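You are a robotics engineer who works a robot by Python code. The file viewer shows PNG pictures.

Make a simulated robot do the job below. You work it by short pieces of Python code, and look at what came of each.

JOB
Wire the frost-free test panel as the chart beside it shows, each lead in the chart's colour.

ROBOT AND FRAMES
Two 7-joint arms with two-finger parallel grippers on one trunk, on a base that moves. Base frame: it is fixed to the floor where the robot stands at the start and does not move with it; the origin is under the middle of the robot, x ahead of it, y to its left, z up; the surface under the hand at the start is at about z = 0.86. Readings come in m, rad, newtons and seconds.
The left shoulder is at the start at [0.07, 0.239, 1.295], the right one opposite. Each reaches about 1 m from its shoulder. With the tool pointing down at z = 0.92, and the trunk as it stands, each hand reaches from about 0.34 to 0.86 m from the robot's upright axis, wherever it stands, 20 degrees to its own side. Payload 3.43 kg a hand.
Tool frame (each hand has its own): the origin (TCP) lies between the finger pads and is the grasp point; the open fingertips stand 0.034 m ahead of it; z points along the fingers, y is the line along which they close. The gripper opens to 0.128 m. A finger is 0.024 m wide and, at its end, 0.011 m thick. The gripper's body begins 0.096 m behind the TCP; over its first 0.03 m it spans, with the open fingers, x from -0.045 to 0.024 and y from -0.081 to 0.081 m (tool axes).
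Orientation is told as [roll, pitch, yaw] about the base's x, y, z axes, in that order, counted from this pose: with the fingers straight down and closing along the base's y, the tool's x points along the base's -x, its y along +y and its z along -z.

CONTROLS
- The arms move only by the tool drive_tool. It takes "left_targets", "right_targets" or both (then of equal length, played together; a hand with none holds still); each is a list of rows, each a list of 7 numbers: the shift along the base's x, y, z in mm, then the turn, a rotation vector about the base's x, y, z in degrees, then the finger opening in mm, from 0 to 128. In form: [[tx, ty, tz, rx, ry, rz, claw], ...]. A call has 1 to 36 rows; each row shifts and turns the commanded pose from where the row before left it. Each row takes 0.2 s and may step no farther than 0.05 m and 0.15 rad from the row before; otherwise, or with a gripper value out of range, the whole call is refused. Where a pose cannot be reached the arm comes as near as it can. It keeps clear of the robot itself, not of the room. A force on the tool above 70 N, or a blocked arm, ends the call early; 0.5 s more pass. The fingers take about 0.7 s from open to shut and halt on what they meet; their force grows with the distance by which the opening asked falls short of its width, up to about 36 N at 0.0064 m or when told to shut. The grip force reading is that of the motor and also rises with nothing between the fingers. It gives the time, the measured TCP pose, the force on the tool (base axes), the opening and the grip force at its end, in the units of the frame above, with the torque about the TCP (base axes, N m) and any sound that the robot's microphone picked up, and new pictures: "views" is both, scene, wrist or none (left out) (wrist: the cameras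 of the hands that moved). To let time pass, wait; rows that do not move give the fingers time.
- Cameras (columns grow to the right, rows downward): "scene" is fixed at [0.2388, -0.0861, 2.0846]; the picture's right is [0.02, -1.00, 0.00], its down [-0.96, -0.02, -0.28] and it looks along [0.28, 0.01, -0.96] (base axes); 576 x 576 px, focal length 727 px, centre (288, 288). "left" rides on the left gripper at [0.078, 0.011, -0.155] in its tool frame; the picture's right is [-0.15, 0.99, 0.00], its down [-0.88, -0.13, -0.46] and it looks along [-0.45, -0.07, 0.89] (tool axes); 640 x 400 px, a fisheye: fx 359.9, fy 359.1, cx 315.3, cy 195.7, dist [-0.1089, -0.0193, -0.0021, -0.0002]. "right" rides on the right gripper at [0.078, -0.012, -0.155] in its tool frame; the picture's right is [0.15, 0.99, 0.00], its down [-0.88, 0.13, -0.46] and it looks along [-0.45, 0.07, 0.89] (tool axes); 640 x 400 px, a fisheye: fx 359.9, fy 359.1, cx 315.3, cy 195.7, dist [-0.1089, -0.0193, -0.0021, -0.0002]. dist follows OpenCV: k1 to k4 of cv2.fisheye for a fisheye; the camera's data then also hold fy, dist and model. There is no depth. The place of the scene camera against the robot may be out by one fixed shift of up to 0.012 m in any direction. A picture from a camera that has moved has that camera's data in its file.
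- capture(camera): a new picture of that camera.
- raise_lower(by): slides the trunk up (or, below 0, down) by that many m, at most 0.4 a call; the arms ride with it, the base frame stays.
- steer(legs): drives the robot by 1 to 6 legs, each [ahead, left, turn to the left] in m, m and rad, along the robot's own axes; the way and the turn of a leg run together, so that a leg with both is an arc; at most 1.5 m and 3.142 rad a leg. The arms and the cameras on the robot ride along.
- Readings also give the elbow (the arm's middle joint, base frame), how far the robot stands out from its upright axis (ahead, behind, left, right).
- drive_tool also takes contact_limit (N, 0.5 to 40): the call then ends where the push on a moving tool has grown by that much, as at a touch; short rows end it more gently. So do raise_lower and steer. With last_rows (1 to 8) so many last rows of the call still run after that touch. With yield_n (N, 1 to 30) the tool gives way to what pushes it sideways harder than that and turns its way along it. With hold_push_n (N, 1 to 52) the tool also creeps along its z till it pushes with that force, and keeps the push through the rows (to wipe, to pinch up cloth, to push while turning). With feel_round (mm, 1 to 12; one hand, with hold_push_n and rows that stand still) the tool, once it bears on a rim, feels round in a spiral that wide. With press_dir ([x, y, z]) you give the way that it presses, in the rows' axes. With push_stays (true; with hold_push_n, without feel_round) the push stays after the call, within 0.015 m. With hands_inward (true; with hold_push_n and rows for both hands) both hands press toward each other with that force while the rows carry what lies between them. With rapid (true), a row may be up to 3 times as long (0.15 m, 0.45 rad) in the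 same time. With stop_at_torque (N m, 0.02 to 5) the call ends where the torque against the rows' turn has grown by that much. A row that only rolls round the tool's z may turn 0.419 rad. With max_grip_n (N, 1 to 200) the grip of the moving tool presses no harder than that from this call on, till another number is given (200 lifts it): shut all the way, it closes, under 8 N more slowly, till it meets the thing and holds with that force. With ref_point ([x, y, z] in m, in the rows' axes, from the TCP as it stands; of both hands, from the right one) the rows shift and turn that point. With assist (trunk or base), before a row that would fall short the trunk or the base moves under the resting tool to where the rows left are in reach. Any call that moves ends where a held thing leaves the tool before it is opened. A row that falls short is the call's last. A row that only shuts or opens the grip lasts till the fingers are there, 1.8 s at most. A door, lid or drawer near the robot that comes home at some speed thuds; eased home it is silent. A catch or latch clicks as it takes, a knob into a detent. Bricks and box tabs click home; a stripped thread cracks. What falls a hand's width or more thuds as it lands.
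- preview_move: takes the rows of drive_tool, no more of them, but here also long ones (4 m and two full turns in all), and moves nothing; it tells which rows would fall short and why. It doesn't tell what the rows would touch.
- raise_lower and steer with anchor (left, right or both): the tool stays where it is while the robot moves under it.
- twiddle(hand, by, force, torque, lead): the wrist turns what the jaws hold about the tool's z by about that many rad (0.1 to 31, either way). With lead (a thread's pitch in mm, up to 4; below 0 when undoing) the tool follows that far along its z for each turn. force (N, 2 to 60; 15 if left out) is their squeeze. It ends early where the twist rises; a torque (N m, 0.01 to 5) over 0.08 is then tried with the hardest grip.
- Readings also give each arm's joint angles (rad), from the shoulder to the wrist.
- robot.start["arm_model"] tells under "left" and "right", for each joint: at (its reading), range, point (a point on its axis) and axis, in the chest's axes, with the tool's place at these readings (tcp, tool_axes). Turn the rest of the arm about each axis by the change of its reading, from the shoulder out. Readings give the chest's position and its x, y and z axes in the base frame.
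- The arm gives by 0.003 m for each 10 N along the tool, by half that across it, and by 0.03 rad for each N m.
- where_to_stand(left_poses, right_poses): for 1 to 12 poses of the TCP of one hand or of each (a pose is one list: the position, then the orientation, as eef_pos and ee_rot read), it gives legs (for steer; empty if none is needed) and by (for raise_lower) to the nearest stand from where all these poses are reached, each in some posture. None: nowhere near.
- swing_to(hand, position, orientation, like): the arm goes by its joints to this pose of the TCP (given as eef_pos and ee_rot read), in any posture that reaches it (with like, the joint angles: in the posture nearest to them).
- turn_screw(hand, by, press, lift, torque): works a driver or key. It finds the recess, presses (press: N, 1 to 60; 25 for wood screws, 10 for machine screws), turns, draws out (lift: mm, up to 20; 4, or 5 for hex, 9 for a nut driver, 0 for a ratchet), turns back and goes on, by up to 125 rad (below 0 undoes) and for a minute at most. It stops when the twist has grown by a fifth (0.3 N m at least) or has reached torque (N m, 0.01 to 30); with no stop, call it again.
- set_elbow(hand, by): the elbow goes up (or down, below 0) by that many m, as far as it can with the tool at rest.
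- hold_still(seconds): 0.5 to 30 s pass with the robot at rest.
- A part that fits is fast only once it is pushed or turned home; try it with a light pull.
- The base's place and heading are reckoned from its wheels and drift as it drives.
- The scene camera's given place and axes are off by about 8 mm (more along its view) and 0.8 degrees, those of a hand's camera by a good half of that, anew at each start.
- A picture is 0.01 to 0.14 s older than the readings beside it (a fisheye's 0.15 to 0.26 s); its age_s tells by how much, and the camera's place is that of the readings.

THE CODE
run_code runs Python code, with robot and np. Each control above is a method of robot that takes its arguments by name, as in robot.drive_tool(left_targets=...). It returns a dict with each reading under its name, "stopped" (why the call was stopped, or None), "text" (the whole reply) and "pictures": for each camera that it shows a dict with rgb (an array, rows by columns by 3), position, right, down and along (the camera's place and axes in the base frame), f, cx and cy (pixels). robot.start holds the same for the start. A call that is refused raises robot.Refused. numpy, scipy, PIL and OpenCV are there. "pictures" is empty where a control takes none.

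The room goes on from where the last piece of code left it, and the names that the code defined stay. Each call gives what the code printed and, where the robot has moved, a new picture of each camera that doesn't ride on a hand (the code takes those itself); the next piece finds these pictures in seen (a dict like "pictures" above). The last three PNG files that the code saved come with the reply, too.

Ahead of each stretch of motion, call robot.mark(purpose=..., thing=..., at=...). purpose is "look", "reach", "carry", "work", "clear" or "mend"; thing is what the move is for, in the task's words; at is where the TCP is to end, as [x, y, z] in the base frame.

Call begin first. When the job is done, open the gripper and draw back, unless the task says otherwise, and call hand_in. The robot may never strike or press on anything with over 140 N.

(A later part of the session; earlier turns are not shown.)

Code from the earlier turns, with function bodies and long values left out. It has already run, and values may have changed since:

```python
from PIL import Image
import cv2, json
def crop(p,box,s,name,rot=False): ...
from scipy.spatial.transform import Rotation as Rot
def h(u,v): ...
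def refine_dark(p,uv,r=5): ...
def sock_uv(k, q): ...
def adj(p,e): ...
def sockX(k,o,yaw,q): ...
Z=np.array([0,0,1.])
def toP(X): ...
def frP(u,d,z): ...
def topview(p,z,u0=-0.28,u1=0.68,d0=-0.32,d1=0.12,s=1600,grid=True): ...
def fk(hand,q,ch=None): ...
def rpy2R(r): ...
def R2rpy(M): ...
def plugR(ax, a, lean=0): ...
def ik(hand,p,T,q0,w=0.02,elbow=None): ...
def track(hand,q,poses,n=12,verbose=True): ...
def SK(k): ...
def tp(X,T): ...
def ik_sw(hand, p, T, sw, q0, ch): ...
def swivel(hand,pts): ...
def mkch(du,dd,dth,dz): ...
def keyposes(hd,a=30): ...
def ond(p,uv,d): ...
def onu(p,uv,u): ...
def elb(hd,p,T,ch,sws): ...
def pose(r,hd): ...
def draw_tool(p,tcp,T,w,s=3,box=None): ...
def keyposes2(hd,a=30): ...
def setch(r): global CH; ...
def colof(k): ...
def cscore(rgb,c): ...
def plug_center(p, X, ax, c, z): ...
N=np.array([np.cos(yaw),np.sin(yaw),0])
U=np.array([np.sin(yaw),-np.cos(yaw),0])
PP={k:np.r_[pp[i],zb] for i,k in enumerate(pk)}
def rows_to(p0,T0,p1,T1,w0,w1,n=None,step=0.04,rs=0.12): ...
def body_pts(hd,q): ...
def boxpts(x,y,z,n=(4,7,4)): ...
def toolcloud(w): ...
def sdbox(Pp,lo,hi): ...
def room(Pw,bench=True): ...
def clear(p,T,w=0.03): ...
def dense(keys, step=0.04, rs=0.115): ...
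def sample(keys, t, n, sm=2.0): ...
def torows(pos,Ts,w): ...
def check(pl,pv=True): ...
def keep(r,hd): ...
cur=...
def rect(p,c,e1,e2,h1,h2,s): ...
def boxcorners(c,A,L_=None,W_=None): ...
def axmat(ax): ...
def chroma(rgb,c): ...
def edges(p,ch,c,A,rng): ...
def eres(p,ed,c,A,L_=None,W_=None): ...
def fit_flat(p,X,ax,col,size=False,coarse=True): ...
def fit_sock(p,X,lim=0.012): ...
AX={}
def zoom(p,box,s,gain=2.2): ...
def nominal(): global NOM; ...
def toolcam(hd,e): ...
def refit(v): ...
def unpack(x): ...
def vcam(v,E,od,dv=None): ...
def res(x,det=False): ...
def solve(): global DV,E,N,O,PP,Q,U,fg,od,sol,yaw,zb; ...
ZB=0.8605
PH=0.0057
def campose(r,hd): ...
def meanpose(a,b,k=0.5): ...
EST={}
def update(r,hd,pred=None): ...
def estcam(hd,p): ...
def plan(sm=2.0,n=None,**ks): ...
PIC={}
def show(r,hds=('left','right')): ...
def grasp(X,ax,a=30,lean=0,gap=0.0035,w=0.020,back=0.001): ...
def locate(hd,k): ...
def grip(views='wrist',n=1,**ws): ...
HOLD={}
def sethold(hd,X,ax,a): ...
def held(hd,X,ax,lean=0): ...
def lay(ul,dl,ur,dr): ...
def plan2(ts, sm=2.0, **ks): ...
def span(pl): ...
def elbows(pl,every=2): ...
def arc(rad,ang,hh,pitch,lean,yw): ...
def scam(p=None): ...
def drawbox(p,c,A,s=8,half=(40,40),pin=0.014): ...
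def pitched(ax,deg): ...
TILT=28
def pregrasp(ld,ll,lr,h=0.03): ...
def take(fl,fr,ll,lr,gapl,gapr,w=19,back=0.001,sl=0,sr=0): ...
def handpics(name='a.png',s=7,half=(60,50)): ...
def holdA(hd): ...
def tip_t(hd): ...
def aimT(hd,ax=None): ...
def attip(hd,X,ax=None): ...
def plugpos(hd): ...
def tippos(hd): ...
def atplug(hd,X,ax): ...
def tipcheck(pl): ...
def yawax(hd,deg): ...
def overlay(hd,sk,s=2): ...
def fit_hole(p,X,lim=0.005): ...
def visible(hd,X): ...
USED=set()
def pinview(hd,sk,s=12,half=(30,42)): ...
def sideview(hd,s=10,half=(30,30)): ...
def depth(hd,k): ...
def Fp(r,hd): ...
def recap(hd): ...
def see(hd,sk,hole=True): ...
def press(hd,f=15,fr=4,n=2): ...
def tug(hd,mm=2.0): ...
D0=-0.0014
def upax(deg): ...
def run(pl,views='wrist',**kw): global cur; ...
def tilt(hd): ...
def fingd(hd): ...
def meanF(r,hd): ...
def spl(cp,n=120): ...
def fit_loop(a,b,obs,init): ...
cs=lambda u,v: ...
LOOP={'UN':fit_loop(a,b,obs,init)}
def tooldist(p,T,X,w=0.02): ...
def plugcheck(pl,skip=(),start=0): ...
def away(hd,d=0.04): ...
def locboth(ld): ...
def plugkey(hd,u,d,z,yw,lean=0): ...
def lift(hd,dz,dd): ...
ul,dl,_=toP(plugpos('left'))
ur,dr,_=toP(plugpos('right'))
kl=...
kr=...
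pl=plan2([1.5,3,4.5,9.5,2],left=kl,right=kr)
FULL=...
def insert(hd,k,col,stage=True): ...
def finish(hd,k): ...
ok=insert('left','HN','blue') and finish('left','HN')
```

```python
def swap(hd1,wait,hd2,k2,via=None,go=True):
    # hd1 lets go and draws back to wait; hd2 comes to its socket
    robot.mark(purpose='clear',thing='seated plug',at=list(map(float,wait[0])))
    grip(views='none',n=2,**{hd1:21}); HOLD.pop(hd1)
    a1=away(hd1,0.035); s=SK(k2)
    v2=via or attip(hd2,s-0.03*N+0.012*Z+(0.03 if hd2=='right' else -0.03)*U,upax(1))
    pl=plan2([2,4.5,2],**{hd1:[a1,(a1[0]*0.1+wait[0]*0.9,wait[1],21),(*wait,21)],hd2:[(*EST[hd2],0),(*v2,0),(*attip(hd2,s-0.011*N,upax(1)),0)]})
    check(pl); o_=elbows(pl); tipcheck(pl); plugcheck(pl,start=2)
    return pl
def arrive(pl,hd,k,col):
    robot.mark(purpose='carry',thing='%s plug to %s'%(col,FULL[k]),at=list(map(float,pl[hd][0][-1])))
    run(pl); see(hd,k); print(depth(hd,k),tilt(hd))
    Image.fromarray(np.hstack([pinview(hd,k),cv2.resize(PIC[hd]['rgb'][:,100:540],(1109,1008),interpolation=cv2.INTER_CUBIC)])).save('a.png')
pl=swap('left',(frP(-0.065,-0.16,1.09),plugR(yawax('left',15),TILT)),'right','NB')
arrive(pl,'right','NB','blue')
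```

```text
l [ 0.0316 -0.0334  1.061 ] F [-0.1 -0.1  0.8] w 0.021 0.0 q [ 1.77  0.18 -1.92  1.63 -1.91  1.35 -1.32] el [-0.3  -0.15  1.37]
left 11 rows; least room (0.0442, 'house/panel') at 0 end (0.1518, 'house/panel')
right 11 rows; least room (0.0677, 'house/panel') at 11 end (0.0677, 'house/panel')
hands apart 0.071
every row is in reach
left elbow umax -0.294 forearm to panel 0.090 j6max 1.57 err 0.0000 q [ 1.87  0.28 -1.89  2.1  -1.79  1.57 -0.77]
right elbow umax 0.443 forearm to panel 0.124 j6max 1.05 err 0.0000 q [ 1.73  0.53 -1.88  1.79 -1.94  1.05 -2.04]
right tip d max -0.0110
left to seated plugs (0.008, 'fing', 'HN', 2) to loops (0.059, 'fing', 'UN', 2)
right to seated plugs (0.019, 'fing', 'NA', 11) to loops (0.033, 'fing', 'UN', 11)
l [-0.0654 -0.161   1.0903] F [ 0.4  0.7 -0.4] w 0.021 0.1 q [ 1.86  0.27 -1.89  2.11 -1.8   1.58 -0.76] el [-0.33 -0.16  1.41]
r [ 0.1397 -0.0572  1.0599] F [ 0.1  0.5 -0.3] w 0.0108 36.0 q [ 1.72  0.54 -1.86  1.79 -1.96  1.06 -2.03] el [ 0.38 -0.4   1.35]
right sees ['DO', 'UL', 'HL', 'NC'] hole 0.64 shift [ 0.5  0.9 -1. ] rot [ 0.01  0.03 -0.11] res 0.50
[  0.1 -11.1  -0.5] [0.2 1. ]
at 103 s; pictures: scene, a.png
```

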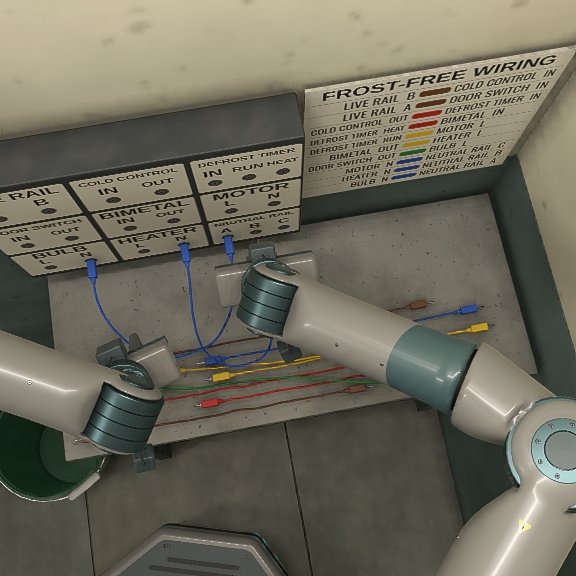

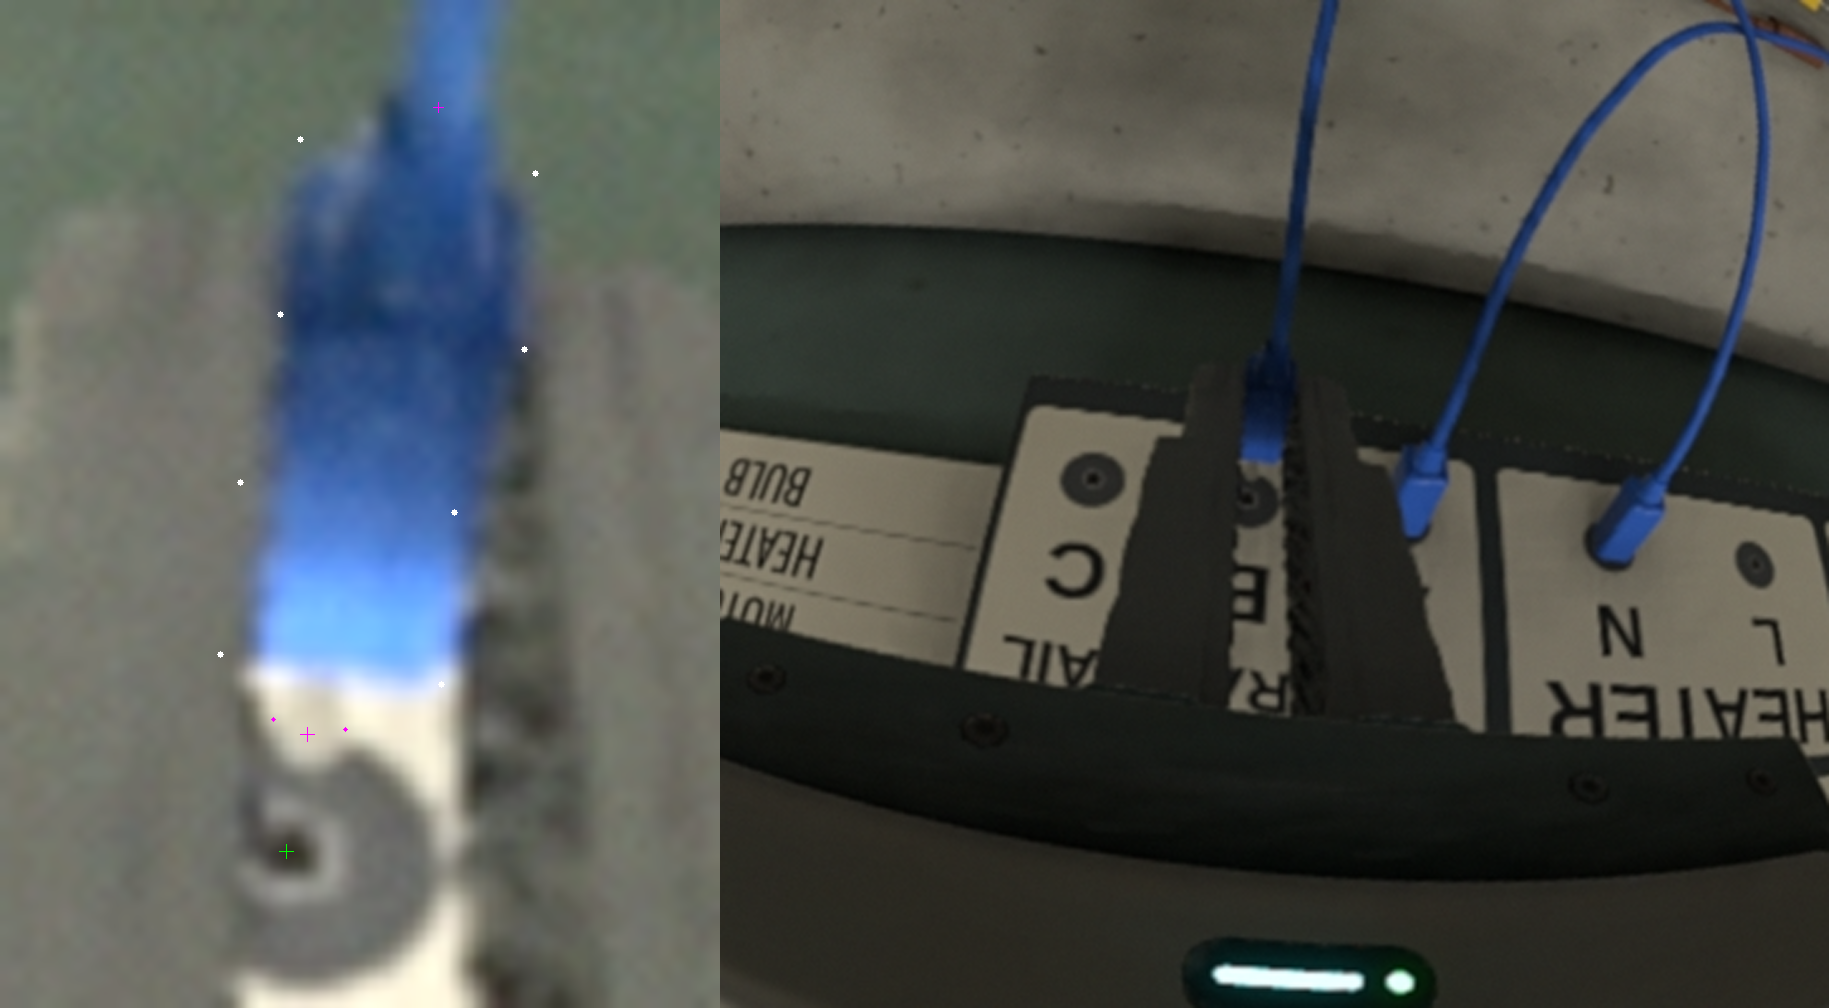

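```python
ok=insert('right','NB','blue') and finish('right','NB'); print(ok)
recap('left'); Sc=scam(); Image.fromarray(cv2.resize(PIC['left']['rgb'],None,fx=2,fy=2,interpolation=cv2.INTER_CUBIC)).save('b.png'); crop(Sc,(60,230,340,410),6,'c.png')
```

```text
r [ 0.14   -0.05    1.0592] F [ 0.2 -0.6 -0.7] w 0.0108 35.6 q [ 1.72  0.53 -1.86  1.77 -1.95  1.06 -2.05] el [ 0.38 -0.4   1.35]
right sees ['DO', 'UL', 'HL', 'NC'] hole 0.00 shift [ 0.4  0.2 -1. ] rot [ 0.01  0.02 -0.05] res 0.18
at mouth [ 0.2 -4.6 -1.2]
STOPPED stopped in row 11 (right hand): the force on the tool changed by as much as was asked; the commanded pose now lies on the row's line, as far along as the tool got
['heard: snap', "stopped in row 11 (right hand): the force on the tool changed by as much as was asked; the commanded pose now lies on the row's line, as far along as the tool got"]
r [ 0.139  -0.031   1.0596] F [ 0.8 -4.6 -1.9] w 0.0108 35.7 q [ 1.72  0.48 -1.87  1.68 -1.89  1.04 -2.12] el [ 0.37 -0.39  1.35]
right sees ['UL', 'HL', 'NC'] hole 0.00 shift [ 1.1  0.7 -0.8] rot [ 0.03  0.01 -0.07] res 0.18
took 3.0 snap True [-0.1 14.3 -1.4] [-0.2 -0. ] [-3.7 -3.8]
r [ 0.1397 -0.0327  1.0586] F [ 0.6  1.4 -4.8] w 0.0108 36.8 q [ 1.72  0.49 -1.87  1.7  -1.91  1.03 -2.1 ] el [ 0.37 -0.39  1.35]
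right sees ['UL', 'HL', 'NC'] hole 0.00 shift [0.5 1.8 0.1] rot [ 0.05  0.   -0.08] res 0.12
pull 3.5 mm [ 0.7  0.6 -4.6] depth 14.3 -> 13.9
False
at 108 s; pictures: scene, a.png, b.png, c.png
```

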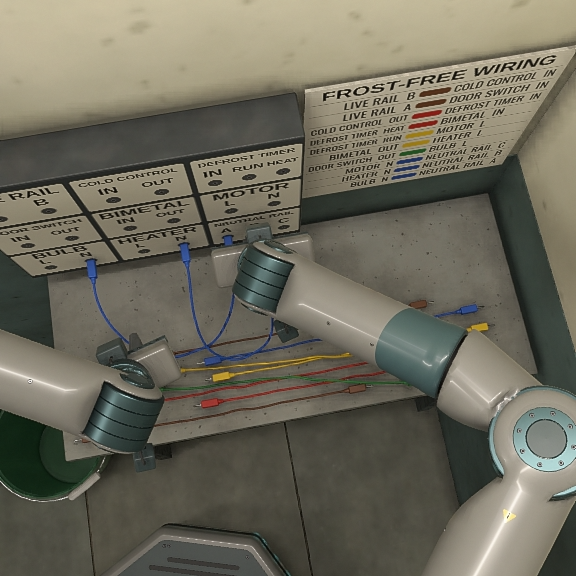

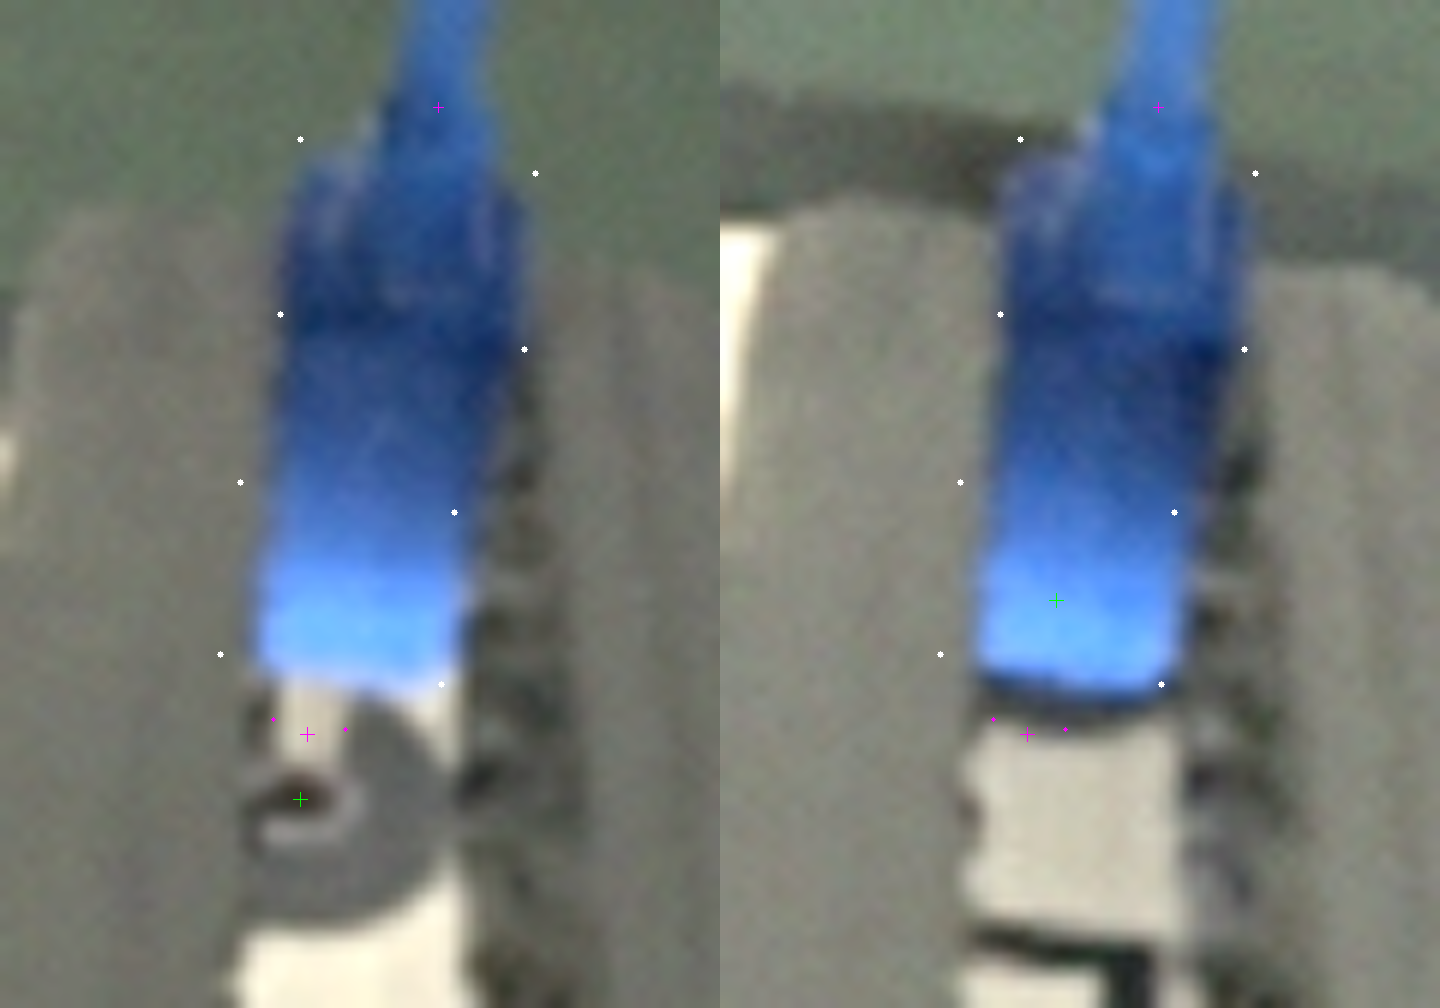

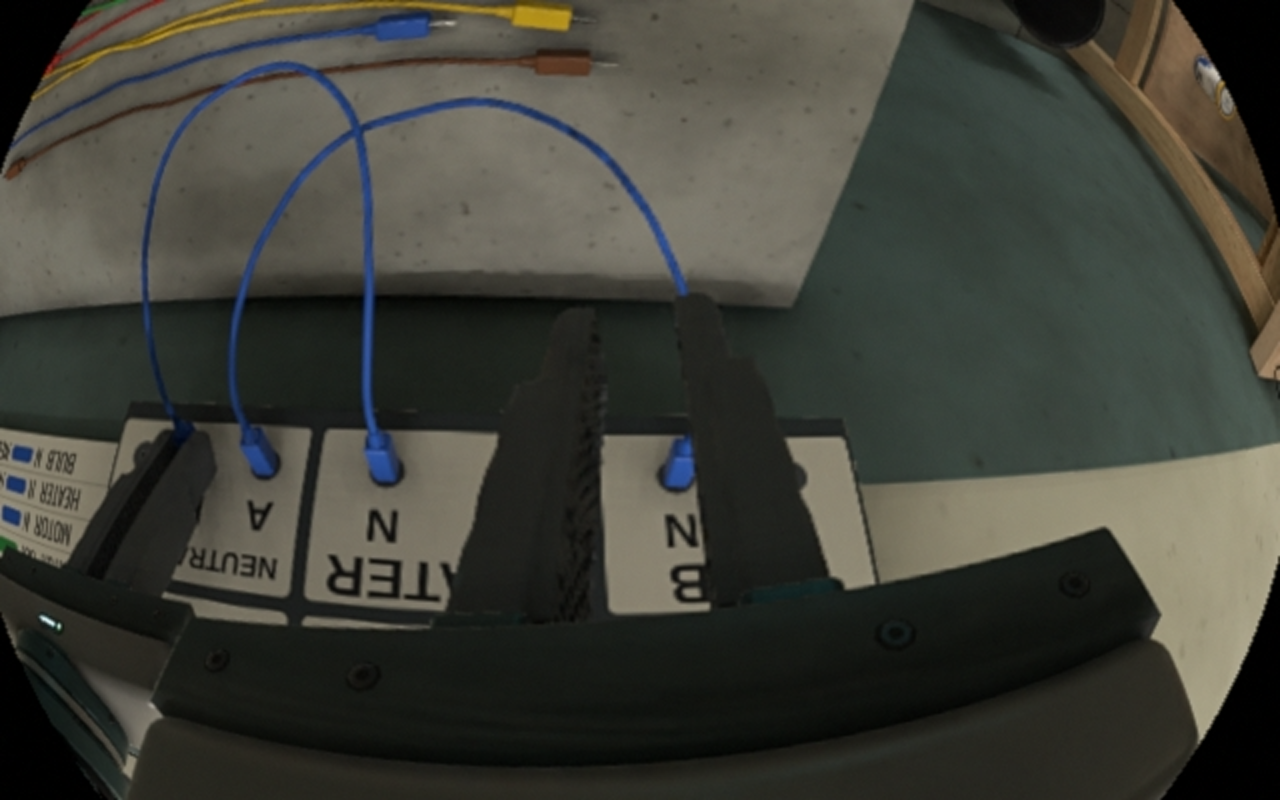

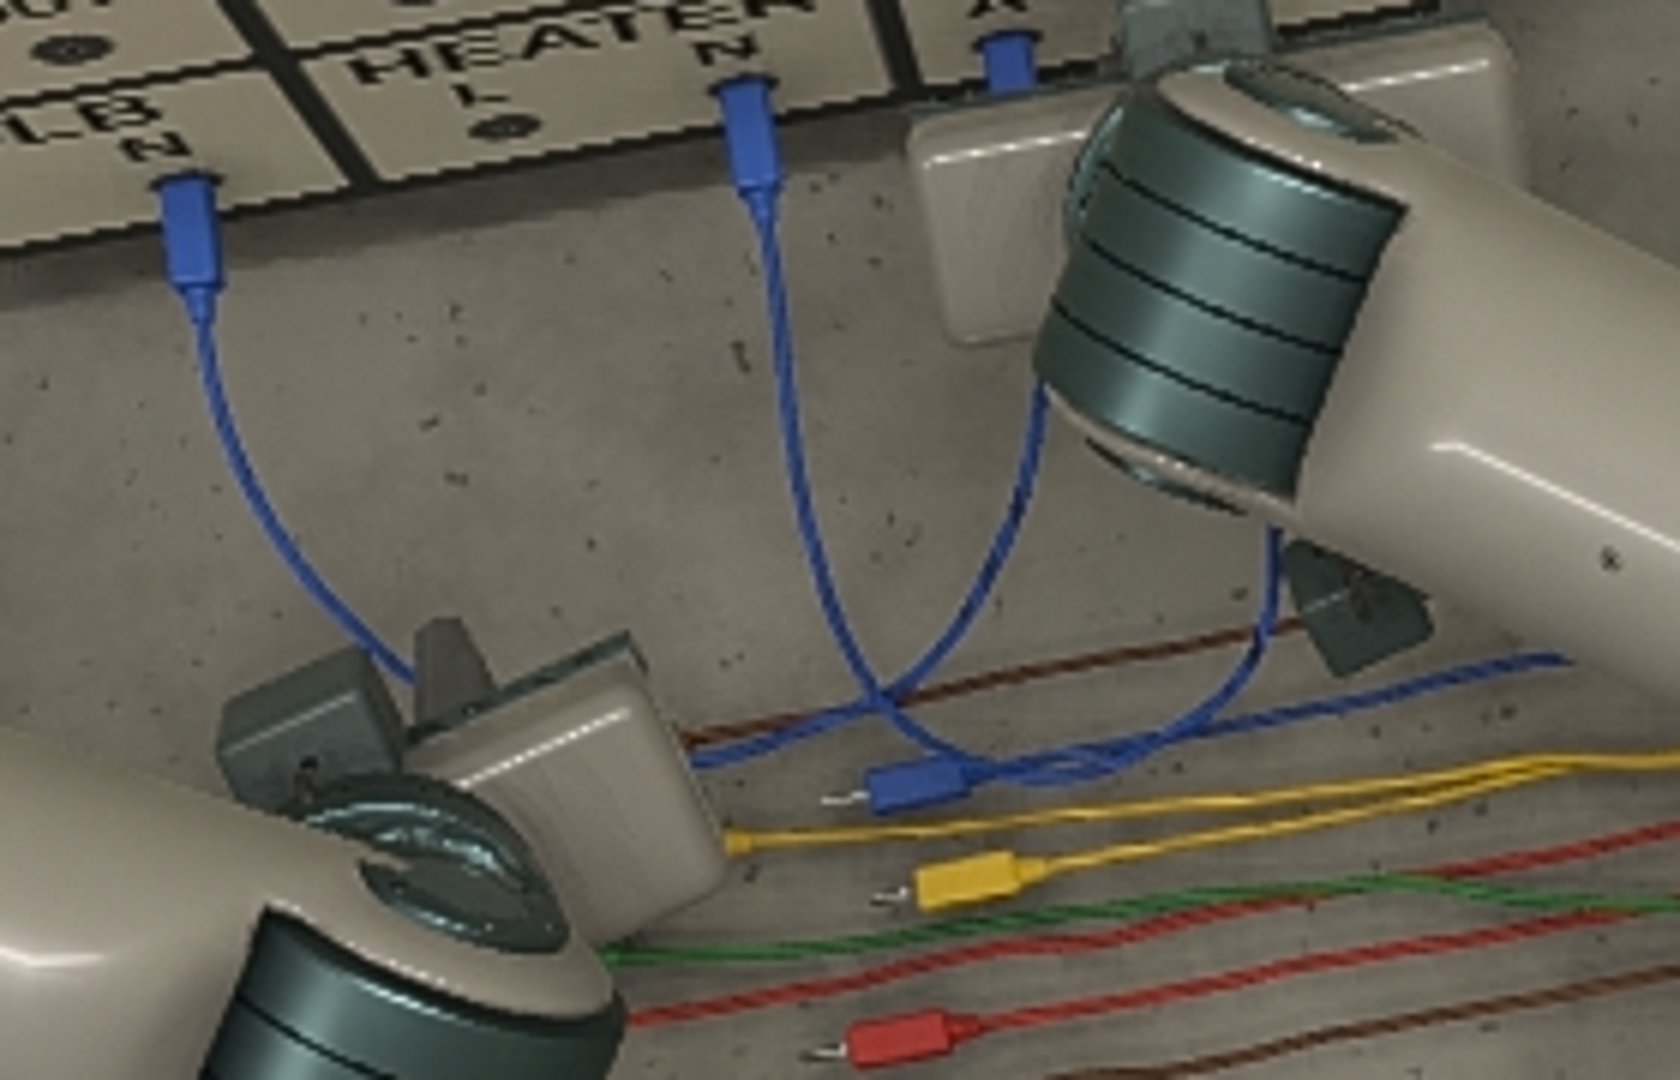

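```python
d0=depth('right','NB')[1]; r=tug('right',1.5); see('right','NB',False); print(meanF(r,'right'),d0,depth('right','NB'))
if meanF(r,'right')[1]>1.5: USED.add('NB')
cs=lambda u,v:np.array([60+u/6-.5,230+v/6-.5])
def loopfit(k1,k2,obs,dd=-0.16,dz=-0.08):
    a=SK(k1)-0.038*N;b=SK(k2)-0.038*N
    init=np.array([a*(1-s)+b*s+(dd+0.038)*f*N+dz*f**2*Z for s,f in((0,.25),(.05,.65),(.3,1),(.7,1),(.95,.65),(1,.25))])
    LOOP[k1]=fit_loop(a,b,obs,init); print(k1,np.round(toP(LOOP[k1][::12]),3).tolist())
H=lambda pts:[np.array(h(*x)) for x in pts]
loopfit('UN','NA',[(Sc,[cs(*x) for x in[(205,340),(225,440),(275,535),(340,615),(405,672),(700,762),(790,735),(900,685),(970,610),(1020,510),(1040,400)]]),(PIC['left'],H([(683,290),(660,230),(620,172),(560,127),(480,101),(400,115),(330,148),(275,215),(240,300),(234,380)]))])
loopfit('HN','NB',[(Sc,[cs(*x) for x in[(768,240),(785,400),(810,560),(850,660),(920,735),(1040,780),(1130,760),(1220,705),(1262,640),(1274,540)]]),(PIC['left'],H([(370,400),(369,280),(366,180),(348,105),(310,70),(275,65),(215,92),(172,145),(147,230),(150,340),(165,400)]))])
```

```text
r [ 0.1395 -0.0322  1.0584] F [-0.3  4.7 -7.8] w 0.0108 35.9 q [ 1.72  0.5  -1.87  1.7  -1.92  1.03 -2.1 ] el [ 0.37 -0.39  1.35]
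right sees ['UL', 'HL', 'NC'] hole 0.00 shift [0.6 1.2 0.1] rot [ 0.01 -0.   -0.04] res 0.10
[ 0.4  4.2 -5.9] 13.9 [-0.2 13.9 -1.2]
rms 0.3165452440880672
UN [[-0.11, -0.038, 1.027], [-0.106, -0.079, 1.012], [-0.091, -0.11, 0.979], [-0.064, -0.134, 0.956], [-0.033, -0.148, 0.946], [-0.005, -0.151, 0.944], [0.021, -0.147, 0.948], [0.046, -0.139, 0.957], [0.07, -0.122, 0.975], [0.09, -0.087, 1.003]]
rms 0.3200565853162048
HN [[0.03, -0.038, 1.027], [0.027, -0.086, 1.008], [0.026, -0.121, 0.983], [0.035, -0.147, 0.957], [0.054, -0.164, 0.937], [0.082, -0.169, 0.931], [0.111, -0.164, 0.936], [0.132, -0.149, 0.951], [0.143, -0.123, 0.976], [0.143, -0.086, 1.007]]
at 110 s; pictures: scene
```

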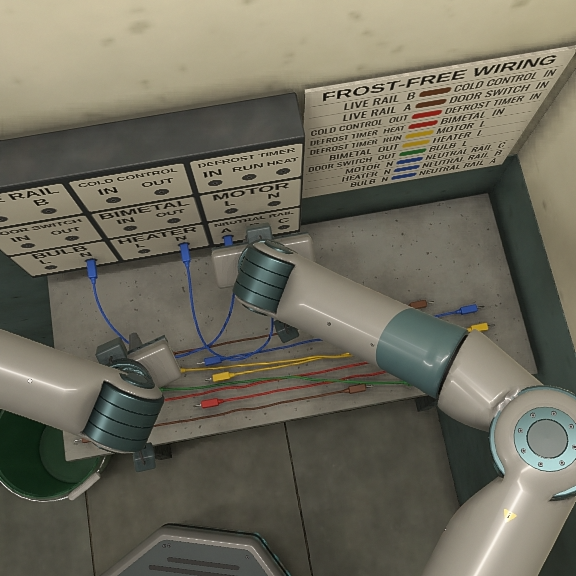

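```python
def release(hd):
    robot.mark(purpose='clear',thing='seated plug',at=list(map(float,away(hd)[0])))
    grip(views='none',n=2,**{hd:21}); HOLD.pop(hd)
release('right')
def scenefit(k,Sc):
    f=fit_flat(Sc,np.r_[PP[k][:2],ZB+PH],AX[k],colof(k))
    if f: print(k,'scene',np.round(toP(f['c'])[:2],4),'moved',np.round((toP(f['c'])-toP(PP[k]))[:2]*1000,1),'turn %.1f'%np.degrees(np.cross(AX[k],f['ax'])[2]),f['n'])
    return f
S_stage=None
(kl_,kr_),gl,gr=pregrasp('g',0,0)
kl=[(EST['left'][0],EST['left'][1],21),(kl_[0]+0.075*Z-0.03*N-0.01*U,plugR(yawax('left',70),TILT),24),kl_]
kr=[away('right',0.045),(kr_[0]+0.085*Z+0.02*N-0.02*U,plugR(yawax('right',85),TILT),24),kr_]
pl=plan2([1.5,11.5,3],left=kl,right=kr); check(pl); o_=elbows(pl); plugcheck(pl,start=2)
for hd,g in(('left',gl),('right',gr)): print(hd,clear(*g),[tooldist(*g,c) for c in LOOP.values()])
assert o_['right']<0.47
robot.mark(purpose='reach',thing='green lead (BULB L - DOOR SWITCH OUT)',at=list(map(float,gl[0])))
r=run(pl); fl,fr=locboth('g')
```

```text
r [ 0.1398 -0.0313  1.0583] F [-0.3 -0.9 -0.2] w 0.0209 0.1 q [ 1.72  0.49 -1.87  1.7  -1.91  1.03 -2.1 ] el [ 0.37 -0.39  1.35]
left 18 rows; least room (0.1179, 'house/panel') at 18 end (0.1179, 'house/panel')
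right 18 rows; least room (0.0421, 'house/panel') at 0 end (0.1412, 'cam/bench')
hands apart 0.013
every row is in reach
left elbow umax -0.255 forearm to panel 0.083 j6max 1.70 err 0.0000 q [ 1.56  0.09 -1.98  1.63 -1.56  1.65  0.11]
right elbow umax 0.440 forearm to panel 0.110 j6max 1.63 err 0.0000 q [ 1.55  0.74 -1.98  1.85 -1.97  1.59 -0.52]
left to seated plugs (0.084, 'house', 'HN', 18) to loops (0.005, 'fing', 'UN', 18)
right to seated plugs (0.014, 'fing', 'NB', 2) to loops (0.034, 'fing', 'HN', 4)
left (0.1112, 'cam/bench') [(0.007, 'fing'), (0.006, 'house')]
right (0.1112, 'cam/bench') [(0.133, 'cam'), (0.083, 'cam')]
l [-0.0581 -0.1842  0.9294] F [ 0.   0.2 -0.4] w 0.0238 0.1 q [ 1.54  0.1  -1.96  1.62 -1.57  1.67  0.11] el [-0.26 -0.15  1.27]
r [ 0.3415 -0.2476  0.9299] F [0.7 0.1 0.1] w 0.0237 0.1 q [ 1.54  0.74 -1.97  1.86 -1.97  1.61 -0.53] el [ 0.44 -0.46  1.27]
gl moved [ 1.6 -1.4  0. ] turn -0.0 81 0.33
gr moved [-1.   2.9  0. ] turn 1.9 80 0.38
at 115 s; pictures: scene, a.png
```

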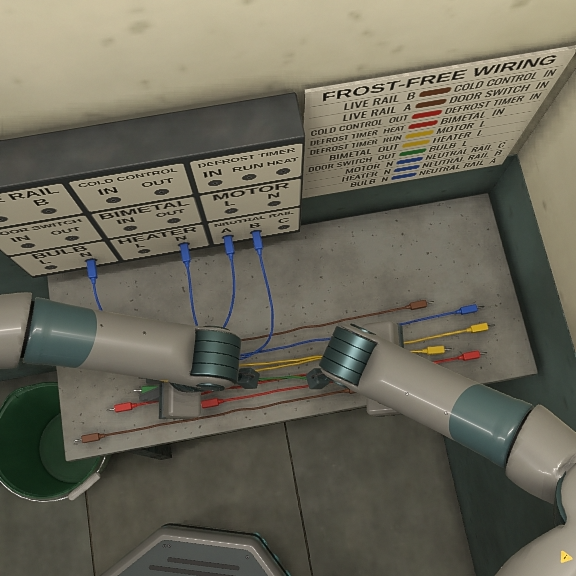

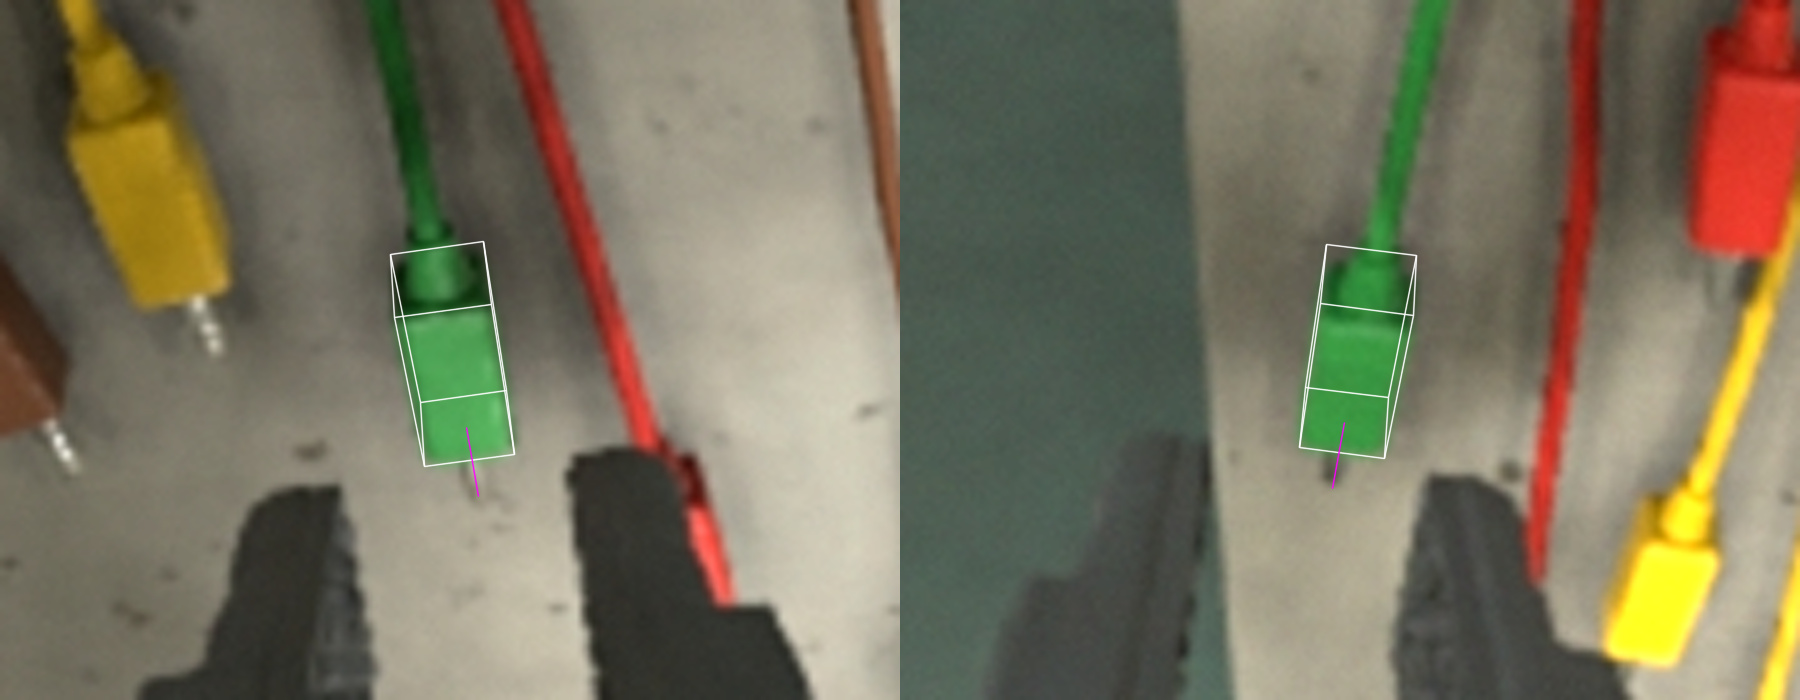

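```python
def check(pl,pv=True):
    ok=True
    for hd,(pos,Ts,w) in pl.items():
        c=[clear(p,T,max(x,12)/1000) for p,T,x in zip(pos,Ts,w)]; i=int(np.argmin([x[0] for x in c])); print(hd,len(pos)-1,'rows; least room',c[i],'at',i); ok&=c[i][0]>0.005
    n=len(next(iter(pl.values()))[0]); dm=(9,0); cl=np.vstack(list(toolcloud(0.02).values()))[::2]
    for i in range(n):
        X=[]
        for hd in('left','right'):
            p,T=(pl[hd][0][i],pl[hd][1][i]) if hd in pl else EST[hd]; X.append(cl@T.T+p)
        dm=min(dm,(float(np.sqrt(((X[0][:,None]-X[1][None])**2).sum(2).min())),i))
    print('hands apart %.3f at %d'%dm); ok&=dm[0]>0.02
    if pv:
        t=robot.preview_move(**{hd+'_targets':torows(*v) for hd,v in pl.items()})['text']; ok&=t.startswith('every row'); 
        if not t.startswith('every row'): print(t)
    return ok
def vet(pl,start=0):
    ok=check(pl); o_=elbows(pl); tipcheck(pl); plugcheck(pl,start=start)
    if len(HOLD)==2 and len(pl)==2: span(pl)
    return ok and o_.get('right',0)<0.472
r=take(fl,fr,0,0,0.0036,0.0033,w=18,sl=0.0007)
if r:
    handpics()
    ul,dl,_=toP(plugpos('left')); ur,dr,_=toP(plugpos('right'))
    kl=[lift('left',0.04,-0.012),plugkey('left',ul-0.03,-0.21,0.99,70),plugkey('left',-0.15,-0.13,1.07,15),(*attip('left',SK('UL')-0.035*N+0.015*Z),0),(*attip('left',SK('UL')-0.011*N,upax(1)),0)]
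    kr=[lift('right',0.04,0),plugkey('right',ur-0.045,-0.235,1.0,70),plugkey('right',0.15,-0.15,1.11,15),plugkey('right',0.06,-0.10,1.14,0),plugkey('right',0.045,-0.085,1.145,0)]
    pl=plan2([1.5,4,9,3,1.5],left=kl,right=kr); print(vet(pl))
```

```text
left 5 rows; least room (0.1113, 'cam/bench') at 5
right 5 rows; least room (0.111, 'cam/bench') at 5
hands apart 0.032 at 3
l [-0.0569 -0.1848  0.8995] F [ 0.2  0.3 -0.5] w 0.018 0.1 q [ 1.5   0.08 -1.99  1.59 -1.61  1.64  0.11] el [-0.25 -0.16  1.25]
r [ 0.3406 -0.2446  0.8992] F [ 0.8 -0.2 -0.6] w 0.018 0.1 q [ 1.5   0.72 -1.98  1.82 -2.02  1.56 -0.54] el [ 0.44 -0.46  1.26]
height left over [0. 0.]
l [-0.0571 -0.1856  0.8998] F [ 0.3  0.3 -0.9] w 0.0111 35.5 q [ 1.5   0.09 -1.99  1.6  -1.61  1.64  0.11] el [-0.26 -0.16  1.25]
r [ 0.3409 -0.2453  0.8994] F [ 0.2 -0.   0.5] w 0.0108 36.0 q [ 1.5   0.72 -1.99  1.82 -2.03  1.56 -0.53] el [ 0.43 -0.46  1.26]
{'left': {'c': array([0.0011, 0.    , 0.0375]), 'a': 28}, 'right': {'c': array([0.0014, 0.    , 0.0369]), 'a': 28}}
left 21 rows; least room (0.0673, 'house/panel') at 21
right 21 rows; least room (0.1103, 'cam/bench') at 0
hands apart 0.029 at 4
left elbow umax -0.254 forearm to panel 0.083 j6max 1.74 err 0.0000 q [ 1.83  0.65 -1.99  2.11 -2.04  1.35 -1.28]
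right elbow umax 0.449 forearm to panel 0.174 j6max 1.62 err 0.0000 q [ 1.89  0.42 -1.72  1.9  -1.77  1.28 -1.9 ]
left tip d max -0.0110
right tip d max -0.0575
left to seated plugs (0.036, 'fing', 'UN', 21) to loops (0.02, 'fing', 'UN', 2)
right to seated plugs (0.124, 'fing', 'HN', 20) to loops (0.095, 'cam', 'HN', 2)
span [0.435 0.435 0.434 0.431 0.428 0.423 0.418 0.41  0.399 0.387 0.374 0.362 0.349 0.336 0.323 0.309 0.293 0.276 0.261 0.253 0.251 0.25 ]
True
at 118 s; pictures: scene, a.png
```

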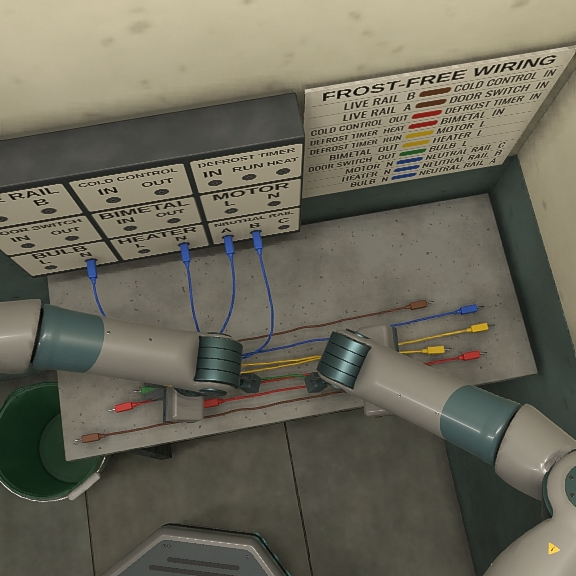

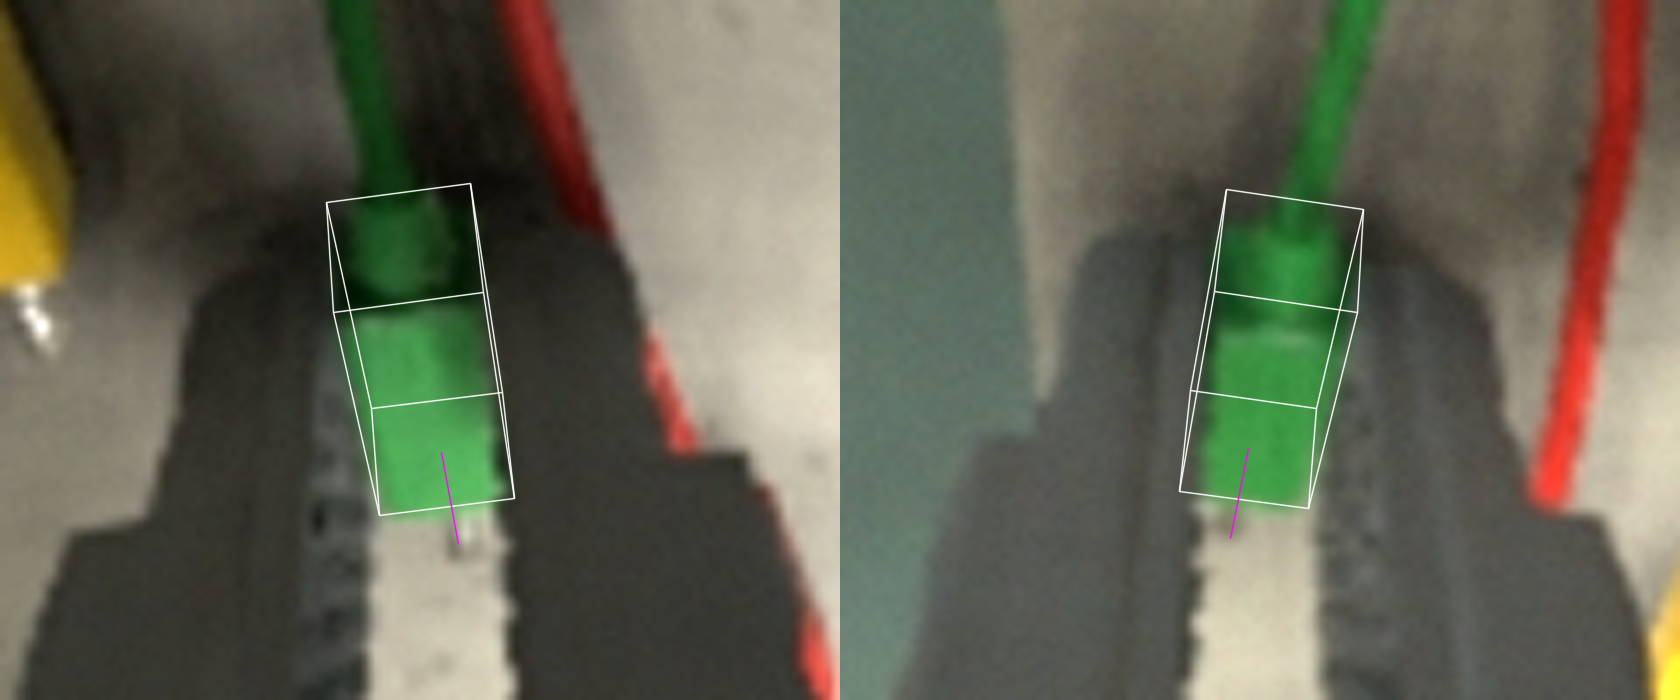

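```python
robot.mark(purpose='carry',thing='green lead to BULB L and DOOR SWITCH OUT',at=list(map(float,kl[-1][0])))
r=run(pl); see('left','UL'); see('right',None,False); print(depth('left','UL'),tilt('left'))
Image.fromarray(np.hstack([pinview('left','UL'),sideview('left',14,(36,36))])).save('a.png')
Image.fromarray(np.hstack([PIC['left']['rgb'],PIC['right']['rgb']])).save('b.png')
Image.fromarray(pinview('right',None)).save('c.png')
```

```text
l [-0.1704 -0.0558  1.0591] F [0.8 0.  0.2] w 0.0111 36.7 q [ 1.82  0.65 -1.98  2.11 -2.04  1.36 -1.28] el [-0.49 -0.16  1.37]
r [ 0.0449 -0.1003  1.179 ] F [0.3 0.5 0.4] w 0.0108 36.1 q [ 1.91  0.42 -1.74  1.91 -1.76  1.26 -1.89] el [ 0.34 -0.39  1.43]
left sees ['HL', 'NC'] hole 0.61 shift [-0.5  0.9 -1. ] rot [0.01 0.   0.02] res 0.14
right sees ['DI', 'DO', 'ML', 'MN', 'UL', 'HL', 'NC'] hole 0.00 shift [-0.3  0.6  0.6] rot [ 0.04 -0.01 -0.04] res 0.18
[ -0.8 -10.3  -1.3] [-0.1  0.9]
at 123 s; pictures: scene, a.png, b.png, c.png
```

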